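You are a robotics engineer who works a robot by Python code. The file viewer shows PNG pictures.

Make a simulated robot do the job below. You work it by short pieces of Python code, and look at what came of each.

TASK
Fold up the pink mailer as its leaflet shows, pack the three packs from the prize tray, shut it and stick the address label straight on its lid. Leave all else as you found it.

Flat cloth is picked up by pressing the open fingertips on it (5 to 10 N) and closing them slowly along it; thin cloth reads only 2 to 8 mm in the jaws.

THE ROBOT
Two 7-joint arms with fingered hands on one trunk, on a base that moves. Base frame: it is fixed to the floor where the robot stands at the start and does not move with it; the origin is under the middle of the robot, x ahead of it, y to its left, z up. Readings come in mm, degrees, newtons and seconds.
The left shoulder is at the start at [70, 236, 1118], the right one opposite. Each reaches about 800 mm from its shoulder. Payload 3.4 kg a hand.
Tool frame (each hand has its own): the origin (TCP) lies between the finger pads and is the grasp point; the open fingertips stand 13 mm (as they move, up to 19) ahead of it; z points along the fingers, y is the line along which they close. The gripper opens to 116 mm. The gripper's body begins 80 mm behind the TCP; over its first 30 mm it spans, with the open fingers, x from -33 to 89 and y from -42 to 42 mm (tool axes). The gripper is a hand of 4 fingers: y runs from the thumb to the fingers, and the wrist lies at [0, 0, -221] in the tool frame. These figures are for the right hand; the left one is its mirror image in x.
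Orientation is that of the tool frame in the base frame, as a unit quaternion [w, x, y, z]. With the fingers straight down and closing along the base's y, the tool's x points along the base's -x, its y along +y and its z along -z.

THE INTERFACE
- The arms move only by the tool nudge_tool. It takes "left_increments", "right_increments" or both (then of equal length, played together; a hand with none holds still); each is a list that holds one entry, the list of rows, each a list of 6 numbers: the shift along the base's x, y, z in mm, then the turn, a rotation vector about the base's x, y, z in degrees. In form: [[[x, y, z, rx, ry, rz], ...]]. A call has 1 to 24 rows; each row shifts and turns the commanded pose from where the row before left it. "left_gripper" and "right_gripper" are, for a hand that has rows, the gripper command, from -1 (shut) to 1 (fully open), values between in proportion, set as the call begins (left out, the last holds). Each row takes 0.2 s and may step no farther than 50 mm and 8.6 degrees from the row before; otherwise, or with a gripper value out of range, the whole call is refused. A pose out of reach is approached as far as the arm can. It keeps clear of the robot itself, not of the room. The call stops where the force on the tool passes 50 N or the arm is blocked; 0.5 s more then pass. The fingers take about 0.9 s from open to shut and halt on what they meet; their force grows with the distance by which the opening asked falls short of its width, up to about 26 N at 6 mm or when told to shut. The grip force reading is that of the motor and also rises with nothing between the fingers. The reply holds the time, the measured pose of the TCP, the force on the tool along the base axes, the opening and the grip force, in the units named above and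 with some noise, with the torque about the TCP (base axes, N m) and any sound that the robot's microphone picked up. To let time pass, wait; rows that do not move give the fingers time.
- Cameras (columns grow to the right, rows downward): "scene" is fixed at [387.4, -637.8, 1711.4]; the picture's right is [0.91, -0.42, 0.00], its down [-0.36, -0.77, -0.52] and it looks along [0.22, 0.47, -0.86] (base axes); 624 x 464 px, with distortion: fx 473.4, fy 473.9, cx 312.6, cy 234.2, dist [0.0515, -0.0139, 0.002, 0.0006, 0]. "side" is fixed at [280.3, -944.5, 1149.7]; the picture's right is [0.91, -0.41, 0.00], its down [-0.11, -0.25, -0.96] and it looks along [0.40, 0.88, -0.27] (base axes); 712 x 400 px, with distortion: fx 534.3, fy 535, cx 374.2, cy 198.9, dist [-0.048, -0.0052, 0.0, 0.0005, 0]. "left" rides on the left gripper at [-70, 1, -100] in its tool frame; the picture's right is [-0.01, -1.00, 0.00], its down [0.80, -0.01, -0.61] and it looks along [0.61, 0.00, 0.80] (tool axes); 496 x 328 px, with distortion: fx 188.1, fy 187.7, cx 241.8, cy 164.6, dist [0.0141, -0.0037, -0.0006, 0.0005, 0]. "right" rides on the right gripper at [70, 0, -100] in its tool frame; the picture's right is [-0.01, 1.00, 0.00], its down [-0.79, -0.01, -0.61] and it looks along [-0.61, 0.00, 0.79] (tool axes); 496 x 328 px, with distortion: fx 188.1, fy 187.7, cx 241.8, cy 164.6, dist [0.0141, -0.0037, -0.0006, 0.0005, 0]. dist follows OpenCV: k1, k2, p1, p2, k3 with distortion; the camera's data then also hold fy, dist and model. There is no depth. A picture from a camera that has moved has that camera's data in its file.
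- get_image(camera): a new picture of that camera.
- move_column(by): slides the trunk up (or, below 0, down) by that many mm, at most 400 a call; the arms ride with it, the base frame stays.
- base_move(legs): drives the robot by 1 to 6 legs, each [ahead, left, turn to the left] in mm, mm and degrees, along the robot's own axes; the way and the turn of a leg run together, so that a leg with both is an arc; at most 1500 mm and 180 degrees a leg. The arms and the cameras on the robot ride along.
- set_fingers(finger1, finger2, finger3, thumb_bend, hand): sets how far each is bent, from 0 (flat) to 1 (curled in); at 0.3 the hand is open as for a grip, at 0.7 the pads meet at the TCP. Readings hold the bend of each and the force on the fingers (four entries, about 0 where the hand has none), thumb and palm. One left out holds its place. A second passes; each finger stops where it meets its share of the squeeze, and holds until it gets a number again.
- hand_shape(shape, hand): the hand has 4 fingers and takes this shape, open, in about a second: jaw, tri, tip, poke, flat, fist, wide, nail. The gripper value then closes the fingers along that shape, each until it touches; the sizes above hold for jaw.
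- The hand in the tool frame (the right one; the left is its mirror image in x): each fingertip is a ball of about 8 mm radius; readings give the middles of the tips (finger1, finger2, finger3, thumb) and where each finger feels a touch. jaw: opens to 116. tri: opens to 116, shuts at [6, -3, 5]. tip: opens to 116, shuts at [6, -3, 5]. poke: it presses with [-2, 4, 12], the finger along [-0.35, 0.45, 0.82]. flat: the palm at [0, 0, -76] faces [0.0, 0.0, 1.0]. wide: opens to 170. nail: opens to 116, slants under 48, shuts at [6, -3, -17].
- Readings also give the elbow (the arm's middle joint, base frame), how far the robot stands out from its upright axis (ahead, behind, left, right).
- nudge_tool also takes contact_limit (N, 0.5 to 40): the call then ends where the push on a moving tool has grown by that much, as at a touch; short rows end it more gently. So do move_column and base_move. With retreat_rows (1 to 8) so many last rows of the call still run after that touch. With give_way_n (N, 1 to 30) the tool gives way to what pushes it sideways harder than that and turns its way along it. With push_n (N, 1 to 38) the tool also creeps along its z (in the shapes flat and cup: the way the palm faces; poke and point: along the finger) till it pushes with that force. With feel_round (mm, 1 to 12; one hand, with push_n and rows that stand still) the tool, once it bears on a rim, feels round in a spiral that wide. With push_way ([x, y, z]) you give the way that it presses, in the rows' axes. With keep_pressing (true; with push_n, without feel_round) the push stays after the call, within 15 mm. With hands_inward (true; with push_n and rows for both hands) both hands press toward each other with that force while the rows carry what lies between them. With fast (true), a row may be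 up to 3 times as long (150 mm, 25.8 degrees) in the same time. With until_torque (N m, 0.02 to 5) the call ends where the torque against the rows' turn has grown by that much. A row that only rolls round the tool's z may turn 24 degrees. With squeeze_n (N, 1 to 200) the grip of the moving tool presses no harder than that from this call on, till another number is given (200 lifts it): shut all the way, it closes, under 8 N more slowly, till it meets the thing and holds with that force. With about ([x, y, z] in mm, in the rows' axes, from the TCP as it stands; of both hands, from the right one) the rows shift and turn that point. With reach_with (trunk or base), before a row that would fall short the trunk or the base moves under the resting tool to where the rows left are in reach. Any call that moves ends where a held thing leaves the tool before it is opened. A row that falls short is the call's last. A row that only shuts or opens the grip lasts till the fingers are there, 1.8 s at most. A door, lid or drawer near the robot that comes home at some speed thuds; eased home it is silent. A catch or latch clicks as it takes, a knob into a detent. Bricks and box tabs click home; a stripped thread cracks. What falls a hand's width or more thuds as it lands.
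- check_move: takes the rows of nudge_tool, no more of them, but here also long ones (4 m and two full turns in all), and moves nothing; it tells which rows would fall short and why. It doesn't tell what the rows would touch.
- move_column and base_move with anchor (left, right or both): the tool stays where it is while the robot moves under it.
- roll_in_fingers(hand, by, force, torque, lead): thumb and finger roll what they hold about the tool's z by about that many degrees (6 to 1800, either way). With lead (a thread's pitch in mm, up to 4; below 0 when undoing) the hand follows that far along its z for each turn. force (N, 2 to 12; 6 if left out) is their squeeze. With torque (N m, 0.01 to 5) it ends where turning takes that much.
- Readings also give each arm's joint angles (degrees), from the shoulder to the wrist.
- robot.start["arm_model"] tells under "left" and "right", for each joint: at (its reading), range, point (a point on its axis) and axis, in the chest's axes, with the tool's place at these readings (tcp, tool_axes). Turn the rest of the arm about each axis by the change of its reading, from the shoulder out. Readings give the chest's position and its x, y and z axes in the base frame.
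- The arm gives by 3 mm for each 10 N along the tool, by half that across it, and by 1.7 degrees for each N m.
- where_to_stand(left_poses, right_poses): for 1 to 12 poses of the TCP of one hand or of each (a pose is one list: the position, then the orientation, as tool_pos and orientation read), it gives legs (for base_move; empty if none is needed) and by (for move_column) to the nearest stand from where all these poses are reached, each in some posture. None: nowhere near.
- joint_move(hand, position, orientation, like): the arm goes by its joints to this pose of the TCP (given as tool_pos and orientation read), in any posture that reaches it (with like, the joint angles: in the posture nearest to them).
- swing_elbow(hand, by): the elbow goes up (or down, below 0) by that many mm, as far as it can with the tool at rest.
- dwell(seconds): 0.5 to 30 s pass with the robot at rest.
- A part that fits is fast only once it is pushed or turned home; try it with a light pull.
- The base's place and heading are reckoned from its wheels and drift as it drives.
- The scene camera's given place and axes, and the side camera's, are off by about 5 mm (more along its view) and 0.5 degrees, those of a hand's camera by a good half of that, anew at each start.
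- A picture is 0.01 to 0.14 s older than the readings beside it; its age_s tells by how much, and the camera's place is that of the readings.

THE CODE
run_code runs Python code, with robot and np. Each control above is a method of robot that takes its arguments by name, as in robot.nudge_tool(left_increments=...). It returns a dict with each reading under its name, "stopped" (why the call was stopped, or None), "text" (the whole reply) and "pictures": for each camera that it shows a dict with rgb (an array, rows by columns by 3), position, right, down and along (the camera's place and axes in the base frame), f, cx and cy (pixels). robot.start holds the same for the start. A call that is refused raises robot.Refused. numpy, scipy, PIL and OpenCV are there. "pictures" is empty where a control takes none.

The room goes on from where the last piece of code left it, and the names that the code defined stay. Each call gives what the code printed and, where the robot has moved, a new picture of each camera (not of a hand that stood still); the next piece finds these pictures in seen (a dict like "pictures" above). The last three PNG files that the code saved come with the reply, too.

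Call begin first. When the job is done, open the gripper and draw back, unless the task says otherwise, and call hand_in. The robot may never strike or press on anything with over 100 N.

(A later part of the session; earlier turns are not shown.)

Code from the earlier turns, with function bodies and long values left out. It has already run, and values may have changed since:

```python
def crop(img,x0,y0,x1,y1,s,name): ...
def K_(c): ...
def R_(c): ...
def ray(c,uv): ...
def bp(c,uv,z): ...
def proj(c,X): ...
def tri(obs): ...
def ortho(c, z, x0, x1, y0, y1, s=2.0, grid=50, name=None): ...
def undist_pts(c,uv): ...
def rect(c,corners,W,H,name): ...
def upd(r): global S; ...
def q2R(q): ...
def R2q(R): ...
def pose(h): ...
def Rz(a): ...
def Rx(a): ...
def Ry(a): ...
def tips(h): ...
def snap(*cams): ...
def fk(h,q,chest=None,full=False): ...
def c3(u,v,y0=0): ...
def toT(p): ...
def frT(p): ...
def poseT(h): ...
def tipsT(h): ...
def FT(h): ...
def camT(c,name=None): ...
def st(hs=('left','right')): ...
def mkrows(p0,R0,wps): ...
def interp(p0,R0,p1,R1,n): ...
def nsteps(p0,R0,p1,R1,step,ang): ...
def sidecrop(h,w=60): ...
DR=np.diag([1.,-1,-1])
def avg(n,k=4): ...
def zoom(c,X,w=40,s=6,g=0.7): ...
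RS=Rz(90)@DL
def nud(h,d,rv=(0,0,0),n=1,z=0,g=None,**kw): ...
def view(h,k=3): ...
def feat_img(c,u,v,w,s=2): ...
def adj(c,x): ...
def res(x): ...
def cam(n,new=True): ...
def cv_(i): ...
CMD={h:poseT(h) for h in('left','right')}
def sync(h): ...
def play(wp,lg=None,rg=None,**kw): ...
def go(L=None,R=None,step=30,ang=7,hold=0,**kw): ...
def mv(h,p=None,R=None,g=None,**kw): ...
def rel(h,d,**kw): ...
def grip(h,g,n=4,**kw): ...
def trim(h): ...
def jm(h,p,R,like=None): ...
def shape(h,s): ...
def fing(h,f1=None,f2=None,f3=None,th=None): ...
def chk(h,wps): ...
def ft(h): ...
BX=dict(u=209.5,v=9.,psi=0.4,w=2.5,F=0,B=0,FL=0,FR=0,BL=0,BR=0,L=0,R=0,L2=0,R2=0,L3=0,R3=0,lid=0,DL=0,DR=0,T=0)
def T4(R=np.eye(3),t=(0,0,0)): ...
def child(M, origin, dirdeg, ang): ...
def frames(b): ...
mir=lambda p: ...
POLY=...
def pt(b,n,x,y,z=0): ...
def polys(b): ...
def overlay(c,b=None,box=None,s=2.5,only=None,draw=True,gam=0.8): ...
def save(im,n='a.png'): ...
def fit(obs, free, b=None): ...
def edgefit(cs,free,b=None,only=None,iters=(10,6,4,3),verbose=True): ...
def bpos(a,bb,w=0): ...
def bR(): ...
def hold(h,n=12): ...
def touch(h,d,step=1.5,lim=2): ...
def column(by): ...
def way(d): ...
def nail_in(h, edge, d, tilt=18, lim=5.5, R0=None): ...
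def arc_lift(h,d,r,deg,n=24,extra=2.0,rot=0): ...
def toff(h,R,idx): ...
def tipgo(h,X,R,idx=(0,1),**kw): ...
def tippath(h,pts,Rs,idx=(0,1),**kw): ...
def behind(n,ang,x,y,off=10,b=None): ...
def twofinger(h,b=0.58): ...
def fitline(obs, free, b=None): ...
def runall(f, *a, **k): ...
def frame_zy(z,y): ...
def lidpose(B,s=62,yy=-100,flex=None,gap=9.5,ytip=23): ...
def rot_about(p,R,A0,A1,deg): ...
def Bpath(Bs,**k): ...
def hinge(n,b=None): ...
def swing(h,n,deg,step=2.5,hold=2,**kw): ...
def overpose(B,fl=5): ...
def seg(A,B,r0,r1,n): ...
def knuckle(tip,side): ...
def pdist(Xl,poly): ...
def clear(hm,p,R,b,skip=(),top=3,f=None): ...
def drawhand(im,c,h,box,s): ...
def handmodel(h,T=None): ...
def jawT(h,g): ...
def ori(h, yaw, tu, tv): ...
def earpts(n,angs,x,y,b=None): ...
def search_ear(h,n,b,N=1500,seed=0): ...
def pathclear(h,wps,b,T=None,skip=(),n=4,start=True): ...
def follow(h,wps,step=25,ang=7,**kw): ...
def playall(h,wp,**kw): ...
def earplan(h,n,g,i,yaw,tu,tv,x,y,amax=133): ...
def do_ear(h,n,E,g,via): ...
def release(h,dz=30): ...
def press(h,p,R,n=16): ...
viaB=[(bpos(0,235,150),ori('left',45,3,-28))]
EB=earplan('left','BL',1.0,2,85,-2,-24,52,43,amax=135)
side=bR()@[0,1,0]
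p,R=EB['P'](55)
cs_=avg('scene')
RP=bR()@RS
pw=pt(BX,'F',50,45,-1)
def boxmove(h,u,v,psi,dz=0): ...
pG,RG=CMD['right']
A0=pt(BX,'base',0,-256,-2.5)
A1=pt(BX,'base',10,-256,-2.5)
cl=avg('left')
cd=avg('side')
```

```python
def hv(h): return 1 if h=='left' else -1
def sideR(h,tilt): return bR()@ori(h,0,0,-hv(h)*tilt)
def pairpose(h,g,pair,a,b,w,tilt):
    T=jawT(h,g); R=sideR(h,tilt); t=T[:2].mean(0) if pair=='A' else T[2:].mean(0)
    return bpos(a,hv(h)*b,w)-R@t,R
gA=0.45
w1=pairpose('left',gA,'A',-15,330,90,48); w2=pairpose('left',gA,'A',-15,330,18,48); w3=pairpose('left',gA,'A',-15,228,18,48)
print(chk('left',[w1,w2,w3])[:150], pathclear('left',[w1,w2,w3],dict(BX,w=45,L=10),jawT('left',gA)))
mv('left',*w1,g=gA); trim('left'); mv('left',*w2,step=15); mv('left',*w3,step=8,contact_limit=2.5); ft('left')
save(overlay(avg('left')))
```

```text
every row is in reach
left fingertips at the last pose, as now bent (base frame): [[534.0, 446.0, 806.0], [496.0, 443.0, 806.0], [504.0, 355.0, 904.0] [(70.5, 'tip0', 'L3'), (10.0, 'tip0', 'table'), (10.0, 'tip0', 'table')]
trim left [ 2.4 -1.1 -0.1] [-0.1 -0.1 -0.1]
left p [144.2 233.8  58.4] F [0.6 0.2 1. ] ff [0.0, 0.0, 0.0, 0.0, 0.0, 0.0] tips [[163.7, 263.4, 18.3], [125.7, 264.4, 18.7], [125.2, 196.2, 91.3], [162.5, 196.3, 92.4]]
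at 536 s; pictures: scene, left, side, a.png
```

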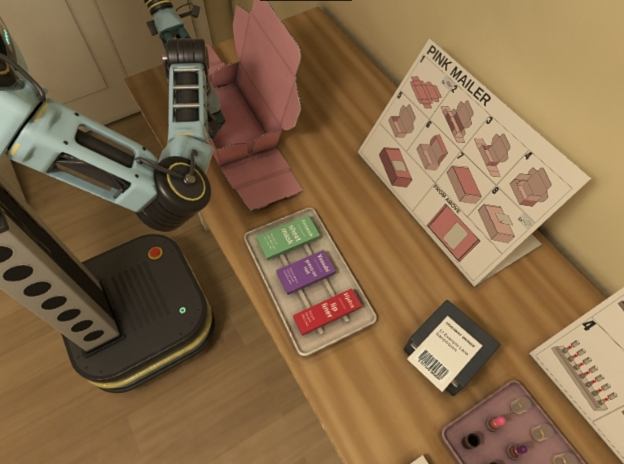

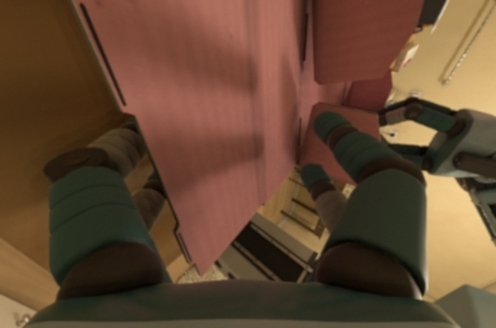

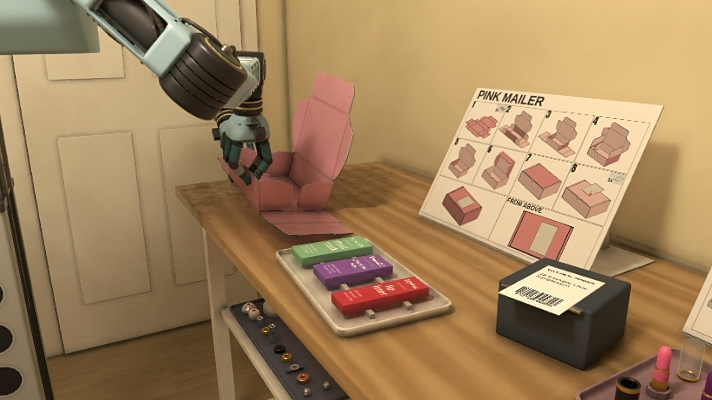

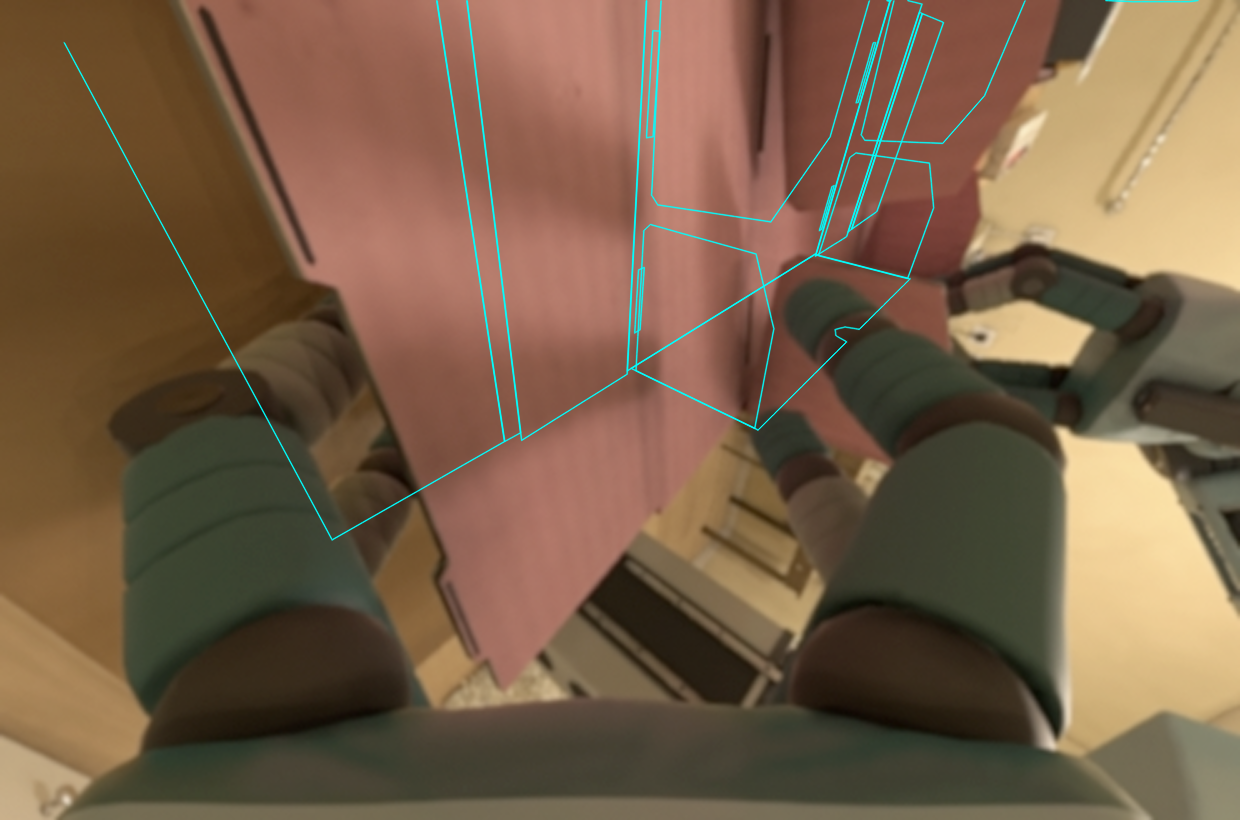

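```python
play({'right':[rot_about(pG,RG,A0,A1,a) for a in np.linspace(8,0.3,12)]}); rel('right',(0,0,-3),step=2); ft('right'); ft('left')
grip('right',-0.3,5,squeeze_n=200); runall(mv,'right',CMD['right'][0]+[0,0,65],step=12); sync('left')
cs_,cd,cr=avg('scene'),avg('side'),avg('right')
b=edgefit([cs_,cd,cr],['u','v','psi'],dict(BX,L=12),only=['R3','R','F']); 
save(overlay(cr,b)); save(overlay(cd,b,(170,50,420,280),4),'b.png')
```

```text
right p [85.4 -7.9 60.2] F [ 0.2 -0.8 -0.8] ff [14.3, 14.8, 14.4, 0.1, 14.5, 0.0] tips [[78.4, -26.7, 55.9], [77.6, 11.2, 56.2], [90.7, 11.3, 55.7], [92.3, -25.4, 55.5]]
left p [145.8 232.6  58.2] F [ 0.5 -0.1 -0.4] ff [0.4, 0.4, 0.0, 0.0, 0.0, 0.0] tips [[165.1, 262.3, 18.0], [127.1, 263.2, 18.5], [126.9, 195.0, 91.1], [164.2, 195.1, 92.1]]
edgefit 153 {'u': 162.2, 'v': 29.9, 'psi': -0.4} med 0.39
at 544 s; pictures: scene, right, side, a.png, b.png
```

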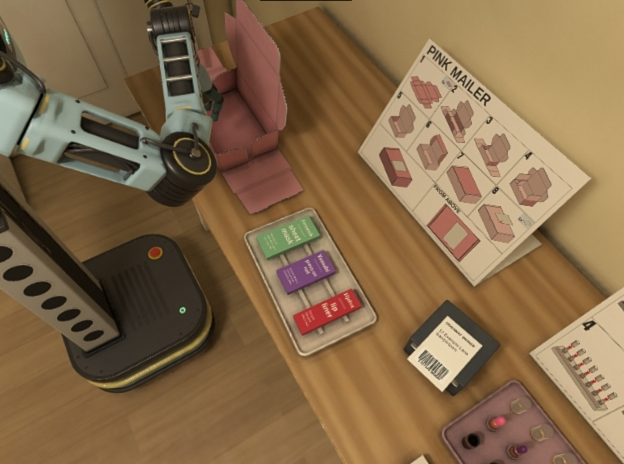

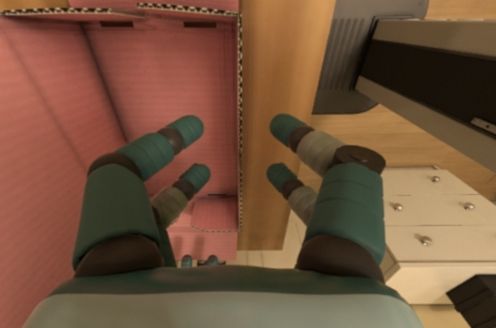

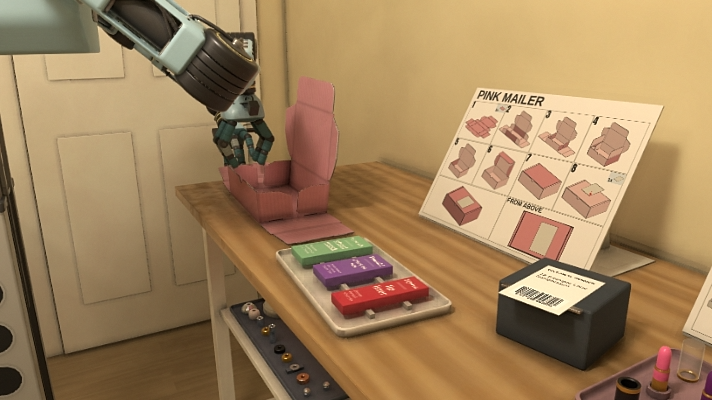

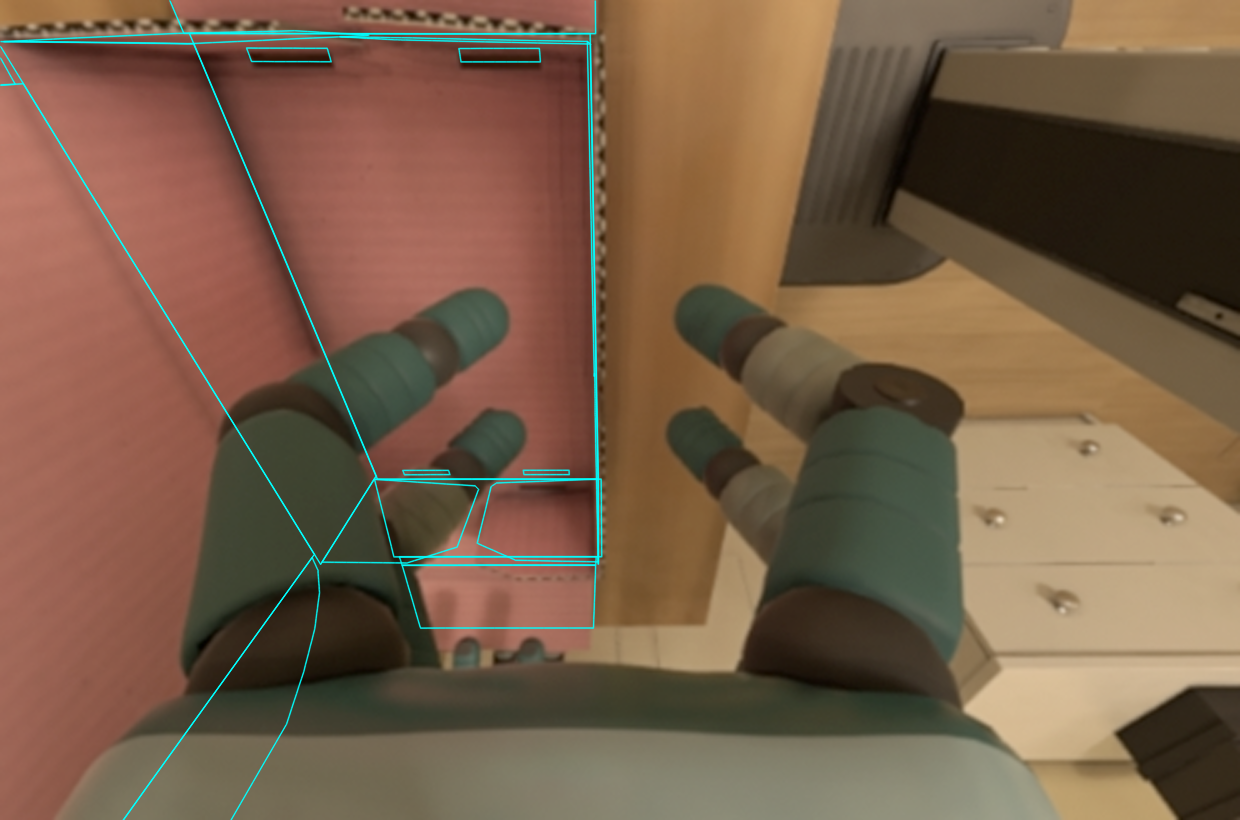

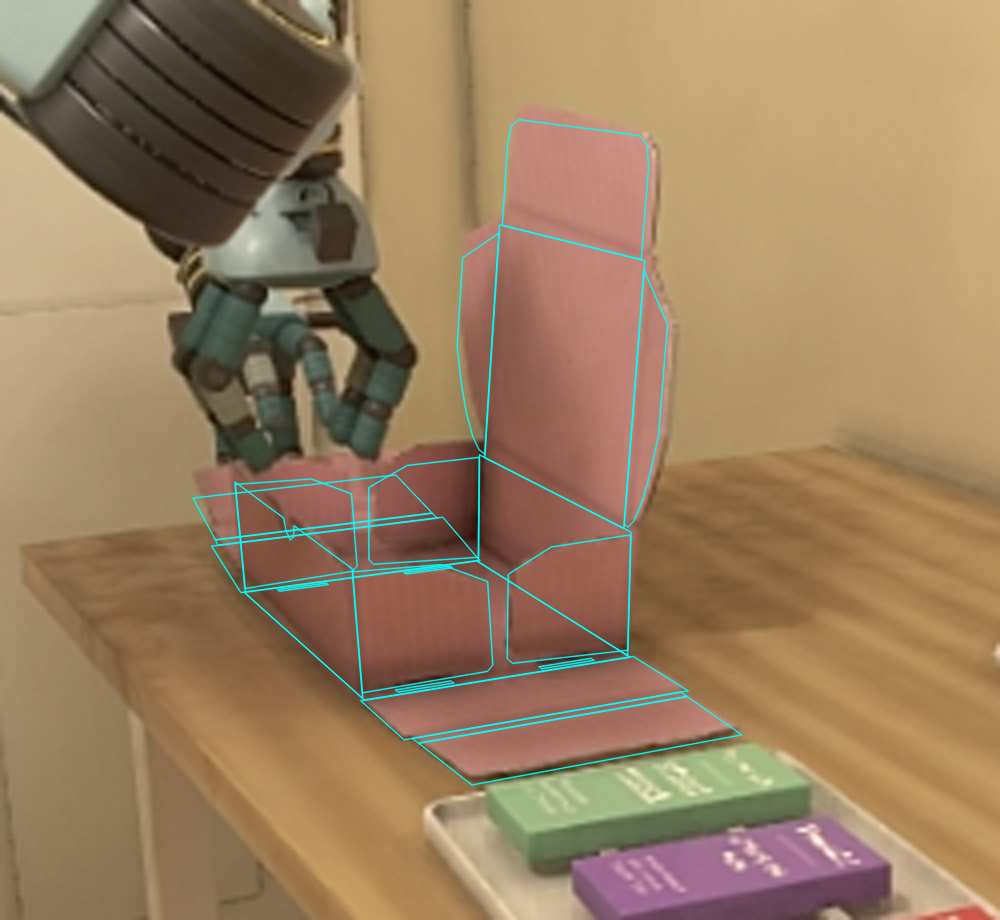

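```python
BX.update(b); Rh=bR()@DR
print(pathclear('right',[(bpos(-40,-35,125),Rh),(bpos(-22,-35,110),Rh),(bpos(-22,-35,18),Rh)],BX,jawT('right',0)))
mv('right',bpos(-40,-35,125),Rh,g=0); mv('right',bpos(-22,-35,110),Rh); trim('right'); press('right',bpos(-22,-35),Rh,18); ft('left')
cs_,cd,cr,cl=avg('scene'),avg('side'),avg('right'),avg('left')
BX.update(edgefit([cs_,cd],['u','v','psi'],BX,only=['R3','R','F','T','DR']))
def raisepose(h,th,g=gA,r=116,tilt=48):
    t=np.radians(th); return pairpose(h,g,'A',-15,115.5+r*np.cos(t)+10*np.sin(t),2.5+r*np.sin(t)-10*np.cos(t),tilt)
print(raisepose('left',13)[0]-CMD['left'][0])
print([clear(handmodel('left'),*raisepose('left',t),dict(BX,L=t),top=2) for t in (15,40,60,75,90)])
print(chk('left',[raisepose('left',t) for t in (15,40,60,75,92)])[:150])
save(overlay(cl,dict(BX,L=14)))
```

```text
[(39.4, 'tip0', 'F'), (23.6, 'cam', 'T'), (2.5, 'tip0', 'base')]
trim right [1.1 0.5 1.8] [ 0.1  0.3 -0. ]
right p [139.3  -4.2  16.7] F [ 0.2 -1.1 18.5] ff [5.0, 5.2, 8.2, 0.0, 0.0, 0.0] tips [[157.7, -41.3, 11.3], [120.5, -40.5, 12.2], [120.5, 32.5, 12.4], [157.7, 32.2, 12.2]]
left p [144.7 232.5  59.3] F [ 0.7 -0.1 -0.2] ff [0.0, 0.6, 0.0, 0.0, 0.1, 0.0] tips [[164.1, 262.2, 19.2], [125.7, 261.7, 18.3], [125.8, 194.9, 92.2], [163.1, 195.1, 93.3]]
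edgefit 225 {'u': 163.0, 'v': 29.1, 'psi': -0.2} med 0.38
[ 3.  -2.5  1.1]
[[(-8.6, 'dist1', 'L3'), (14.4, 'tip1', 'table')], [(-0.4, 'tip0', 'L3'), (32.3, 'tip1', 'L2')], [(-0.3, 'tip0', 'L3'), (32.3, 'tip1', 'L2')], [(-0.4, 'tip1', 'L3'), (32.3, 'tip1', 'L2')], [(-0.6, 'tip1', 'L3'), (32.4, 'tip1', 'L2')]]
every row is in reach
left fingertips at the last pose, as now bent (base frame): [[546.0, 326.0, 919.0], [509.0, 322.0, 919.0], [515.0, 255.0, 993.0]
at 553 s; pictures: scene, right, side, a.png
```

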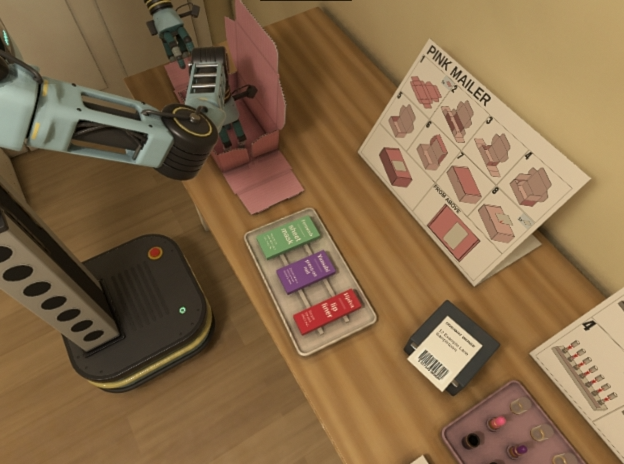

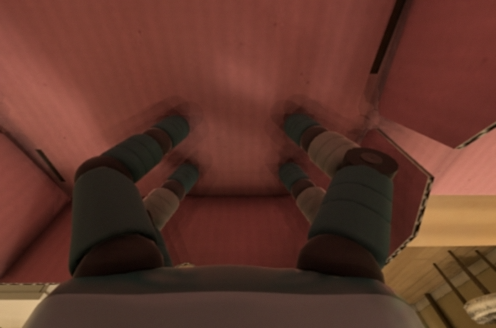

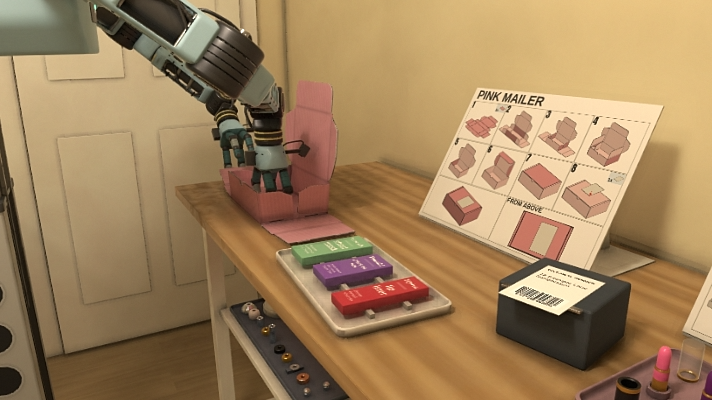

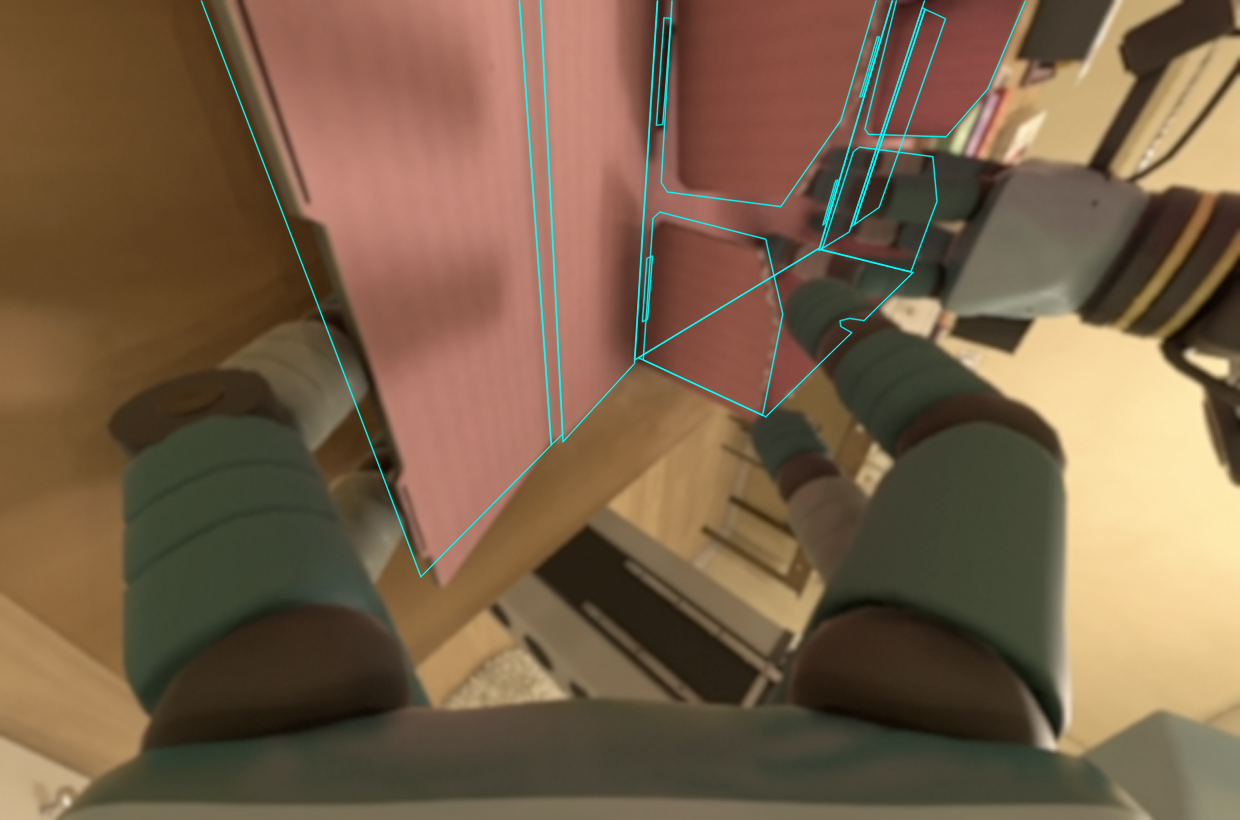

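```python
print(BX)
st()
```

```text
{'u': np.float64(163.0309923451878), 'v': np.float64(29.09321564911191), 'psi': np.float64(-0.16595316247871783), 'w': 2.5, 'F': 89, 'B': np.float64(86.78765821926825), 'FL': 88, 'FR': 89, 'BL': 88, 'BR': 88, 'L': 12, 'R': 0, 'L2': 0, 'R2': 0, 'L3': 0, 'R3': 0, 'lid': np.float64(-3.1637039248260916), 'DL': 0, 'DR': np.float64(11.963368915029351), 'T': 0}
left p [144.7 232.5  59.3] z [0.0, -0.74, -0.67] y [0.0, 0.67, -0.74] F [ 0.7 -0.1 -0.2] w 84.2 ff [0.0, 0.6, 0.0, 0.0, 0.1, 0.0] 
   q [61.7, 56.8, -104.4, 79.1, -34.3, 45.5, -109.2] elb [-69.  479.1 407.8]
right p [139.3  -4.2  16.7] z [0.0, 0.0, -1.0] y [-0.01, -1.0, -0.0] F [ 0.2 -1.1 18.5] w 57.5 ff [5.0, 5.2, 8.2, 0.0, 0.0, 0.0] 
   q [52.0, 16.5, -86.6, 77.6, -124.7, 75.3, -25.0] elb [  -7.6 -255.3  331.9]
at 553 s; pictures: none, as the robot has not moved
```

```python
for k,v in POLY.items(): print(k, np.round(np.array(v),1).tolist())
```

```text
base [[-73.5, -115.5], [73.5, -115.5], [73.5, 115.5], [-73.5, 115.5]]
F [[0.0, -112.5], [68.0, -112.5], [68.0, -10.0], [61.0, -7.0], [58.0, 0.0], [61.0, 7.0], [68.0, 10.0], [68.0, 112.5], [0.0, 112.5]]
B [[0.0, -112.5], [68.0, -112.5], [68.0, 112.5], [0.0, 112.5]]
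FL [[0.0, 3.0], [67.0, 3.0], [70.0, 6.0], [70.0, 51.0], [46.0, 63.5], [0.0, 66.5]]
FR [[0.0, -3.0], [67.0, -3.0], [70.0, -6.0], [70.0, -51.0], [46.0, -63.5], [0.0, -66.5]]
BL [[0.0, -3.0], [67.0, -3.0], [70.0, -6.0], [70.0, -51.0], [46.0, -63.5], [0.0, -66.5]]
BR [[0.0, 3.0], [67.0, 3.0], [70.0, 6.0], [70.0, 51.0], [46.0, 63.5], [0.0, 66.5]]
lid [[0.0, -103.5], [142.0, -103.5], [142.0, 103.5], [0.0, 103.5]]
T [[0, -99], [48, -99], [59, -95], [63, -84], [63, 84], [59, 95], [48, 99], [0, 99]]
DL [[0.0, -2.0], [10.0, -3.0], [22.0, -9.0], [36.0, -22.0], [48.0, -39.0], [59.0, -60.0], [59.0, -116.0], [0.0, -137.0]]
DR [[0.0, 2.0], [10.0, 3.0], [22.0, 9.0], [36.0, 22.0], [48.0, 39.0], [59.0, 60.0], [59.0, 116.0], [0.0, 137.0]]
L [[0.0, -75.5], [67.0, -75.5], [67.0, 75.5], [0.0, 75.5]]
L2 [[0.0, -71.5], [8.0, -71.0], [8.0, 71.0], [0.0, 71.5]]
L3 [[0.0, -71.0], [65.0, -68.5], [65.0, 68.5], [0.0, 71.0]]
R [[0.0, -75.5], [67.0, -75.5], [67.0, 75.5], [0.0, 75.5]]
R2 [[0.0, -71.5], [8.0, -71.0], [8.0, 71.0], [0.0, 71.5]]
R3 [[0.0, -71.0], [65.0, -68.5], [65.0, 68.5], [0.0, 71.0]]
at 553 s; pictures: none, as the robot has not moved
```

```python
r=playall('left',[raisepose('left',t) for t in np.arange(15,51,5)]+[raisepose('left',50)]*2)
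print(r['stopped']); ft('left'); ft('right')
BX['L']=45
cs=cam('scene'); cl=cam('left'); cd=cam('side')
save(overlay(cs,box=(100,100,420,380),s=3),'a.png'); save(overlay(cl,s=2),'b.png')
```

```text
None
left p [147.6 196.7 125.3] F [ 0.1  1.4 -0.7] ff [0.3, 0.8, 0.0, 0.0, 0.0, 0.0] tips [[166.8, 227.3, 85.2], [128.6, 225.9, 84.3], [128.7, 159.0, 158.2], [166.0, 159.2, 159.2]]
right p [139.3  -4.2  16.6] F [ 0.8 -1.9 17.5] ff [4.2, 4.5, 9.2, 0.1, 0.0, 0.1] tips [[157.7, -41.3, 11.2], [120.5, -40.5, 12.1], [120.5, 32.5, 12.3], [157.7, 32.2, 12.1]]
at 555 s; pictures: scene, left, side, a.png, b.png
```

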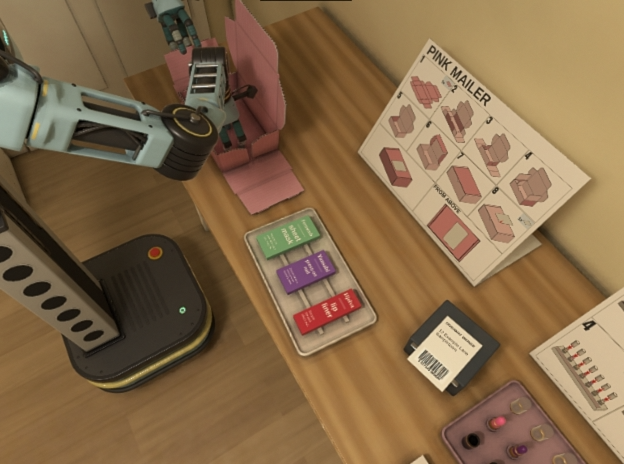

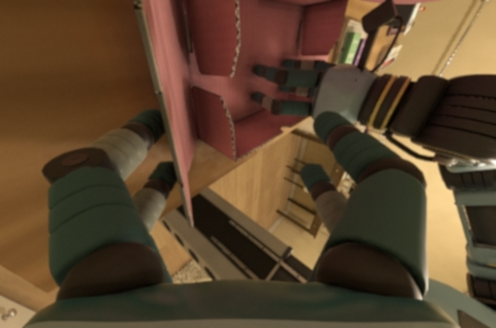

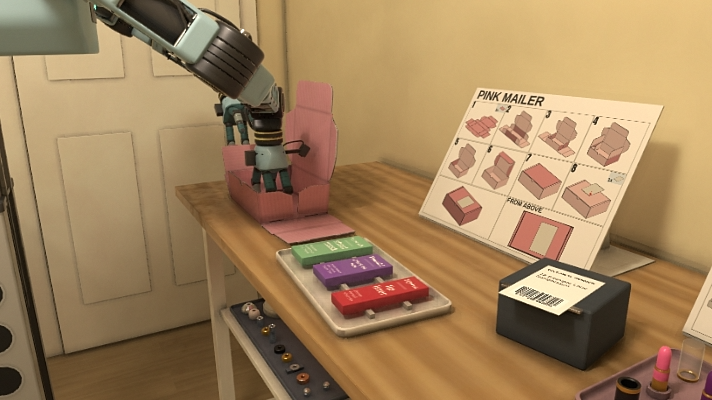

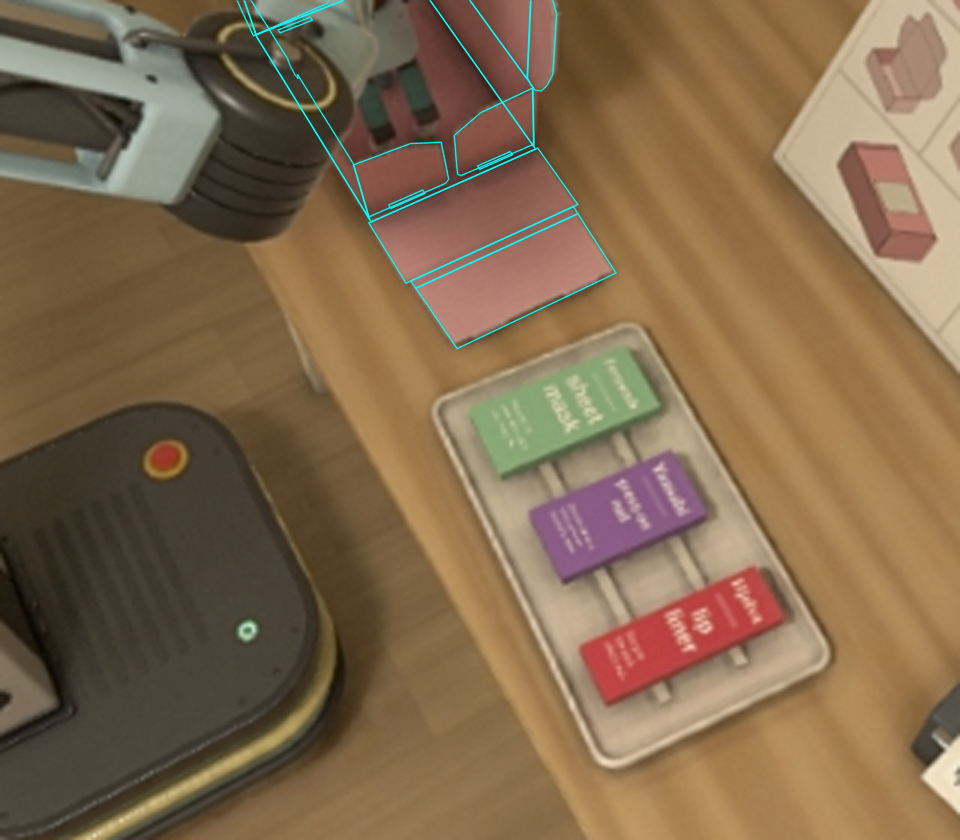

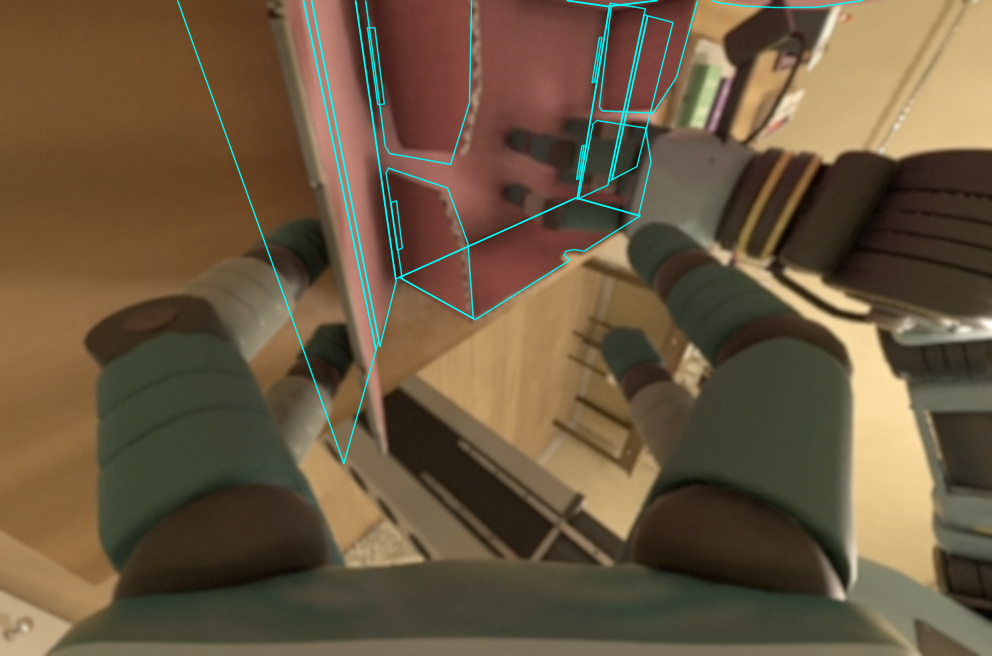

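```python
for t0,t1 in ((55,71),(75,86),(88,93)):
    ts=list(np.arange(t0,t1,5 if t0<88 else 2))
    r=playall('left',[raisepose('left',t) for t in ts]+[raisepose('left',ts[-1])]*2)
    print(ts[-1],r['stopped']); ft('left')
ft('right')
BX['L']=90
cs=cam('scene'); cl=cam('left'); cd=cam('side')
save(overlay(cs,box=(130,0,330,220),s=4),'a.png'); save(overlay(cl,s=2),'b.png'); save(overlay(cd,box=(190,60,390,260),s=4),'c.png')
```

```text
70 None
left p [147.  163.1 148.2] F [ 0.5  1.3 -0.4] ff [0.4, 0.6, 0.0, 0.0, 0.1, 0.1] tips [[166.5, 193.6, 108.1], [128.3, 192.5, 107.2], [127.8, 125.6, 181.0], [165.1, 125.5, 182.2]]
85 None
left p [147.3 134.7 158.7] F [ 0.7  1.2 -0.1] ff [0.3, 0.5, 0.0, 0.0, 0.0, 0.0] tips [[166.5, 164.3, 118.3], [128.6, 164.1, 117.7], [128.0, 97.2, 191.5], [165.3, 97.1, 192.7]]
92 None
left p [148.7 121.1 160.6] F [ 0.2  0.6 -0.2] ff [0.1, 0.8, 0.0, 0.0, 0.0, 0.0] tips [[167.9, 150.8, 120.2], [130.0, 150.6, 119.7], [129.5, 83.6, 193.4], [166.8, 83.4, 194.5]]
right p [139.5  -3.9  16.6] F [ 0.6 -0.2 17.3] ff [2.3, 8.1, 6.3, 0.0, 0.3, 0.0] tips [[158.3, -41.3, 11.7], [119.8, -41.8, 11.4], [120.6, 33.2, 11.7], [158.9, 32.7, 11.3]]
at 560 s; pictures: scene, left, side, a.png, b.png, c.png
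```

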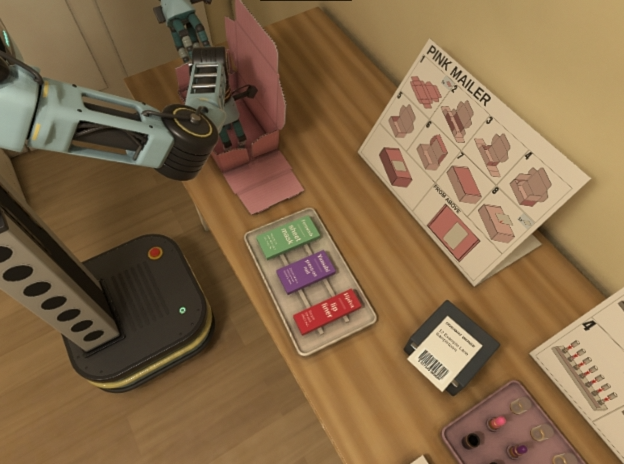

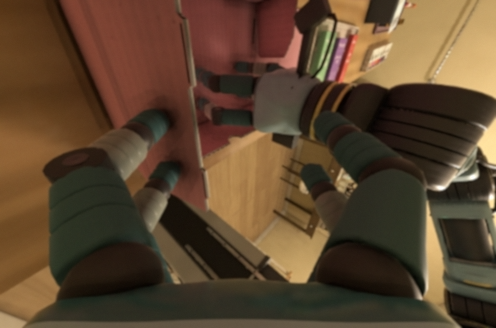

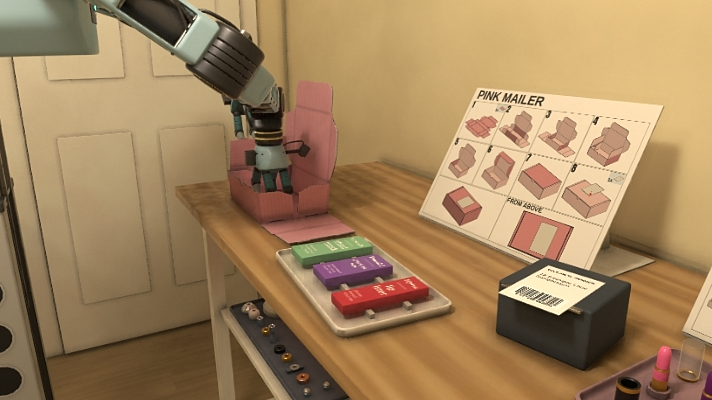

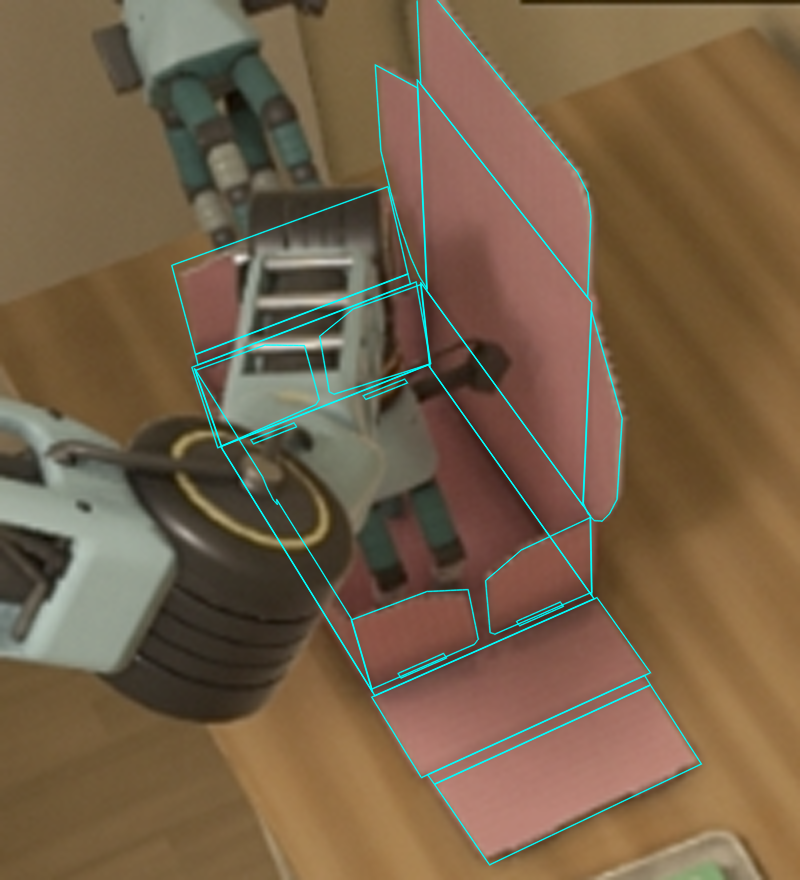

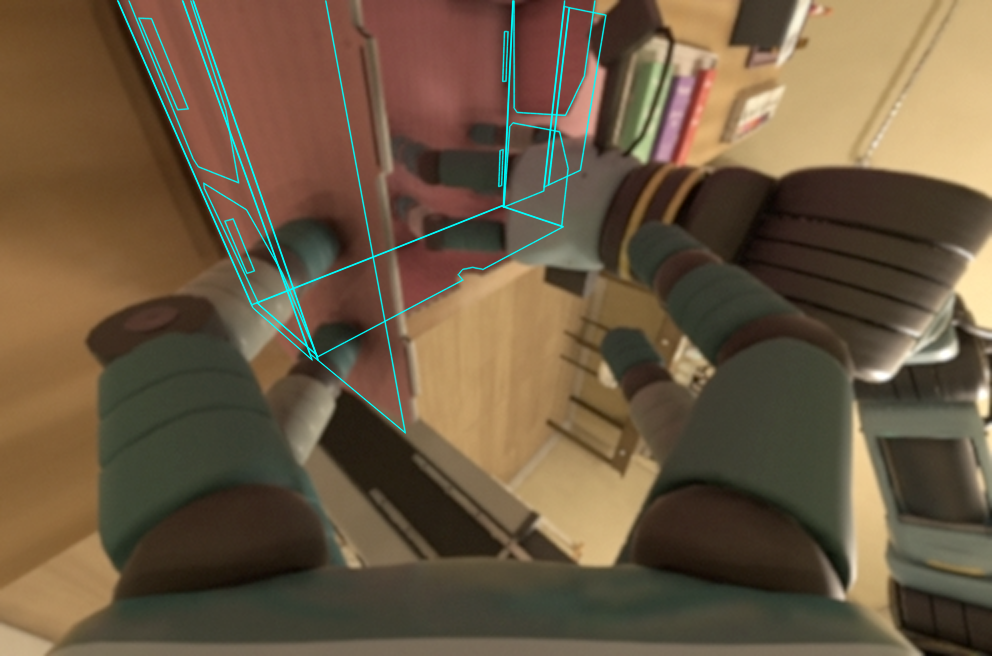

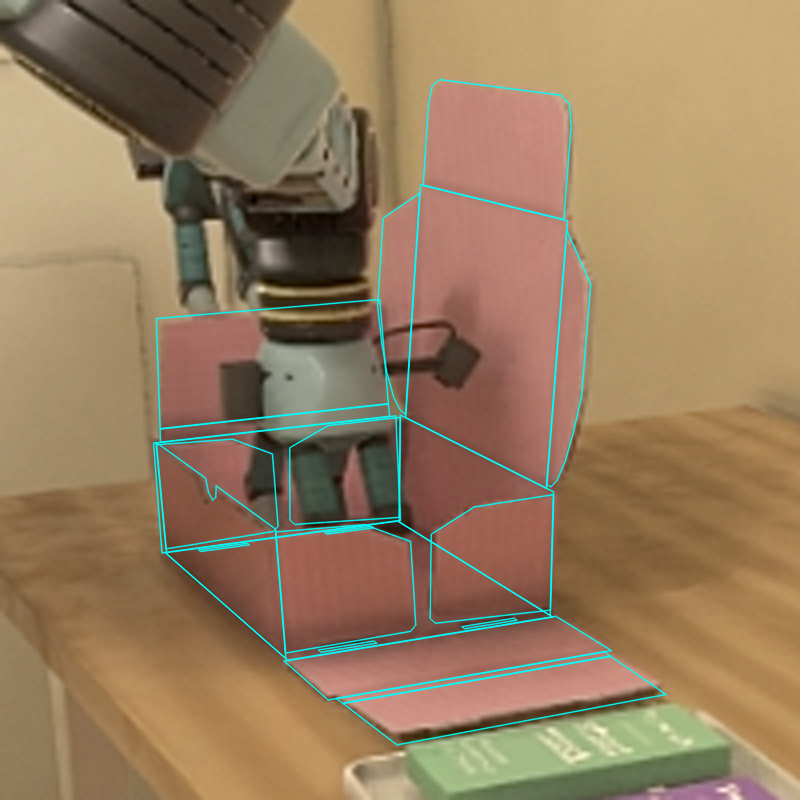

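```python
r=playall('left',[raisepose('left',t) for t in np.arange(87,41,-5)]+[raisepose('left',42)]*2)
print(r['stopped']); ft('left')
cs=cam('scene'); cl=cam('left'); cd=cam('side')
BX['L']=57
save(overlay(cs,box=(130,0,330,220),s=4),'a.png'); save(overlay(cl,s=2),'b.png')
sp,lab=handmodel('left',jawT('left',0.0))
for s_,l_ in zip(sp,lab):
    if l_.startswith('f1') or l_.startswith('th') or l_.startswith('finger1'): print(l_,s_.round(0))
print(set(lab))
```

```text
None
left p [147.2 206.1 113. ] F [ 0.4 -0.  -0.2] ff [0.0, 0.0, 0.0, 0.0, 0.0, 0.0] tips [[167.0, 236.6, 71.1], [128.8, 236.8, 73.8], [128.0, 168.7, 145.9], [165.3, 168.5, 146.9]]
{np.str_('tip1'), np.str_('prox1'), np.str_('dist1'), np.str_('prox3'), np.str_('tip0'), np.str_('tip2'), np.str_('prox2'), np.str_('neck'), np.str_('wrist'), np.str_('prox0'), np.str_('body'), np.str_('box'), np.str_('cam'), np.str_('dist3'), np.str_('tip3'), np.str_('dist0'), np.str_('dist2')}
at 563 s; pictures: scene, left, side, a.png, b.png
```

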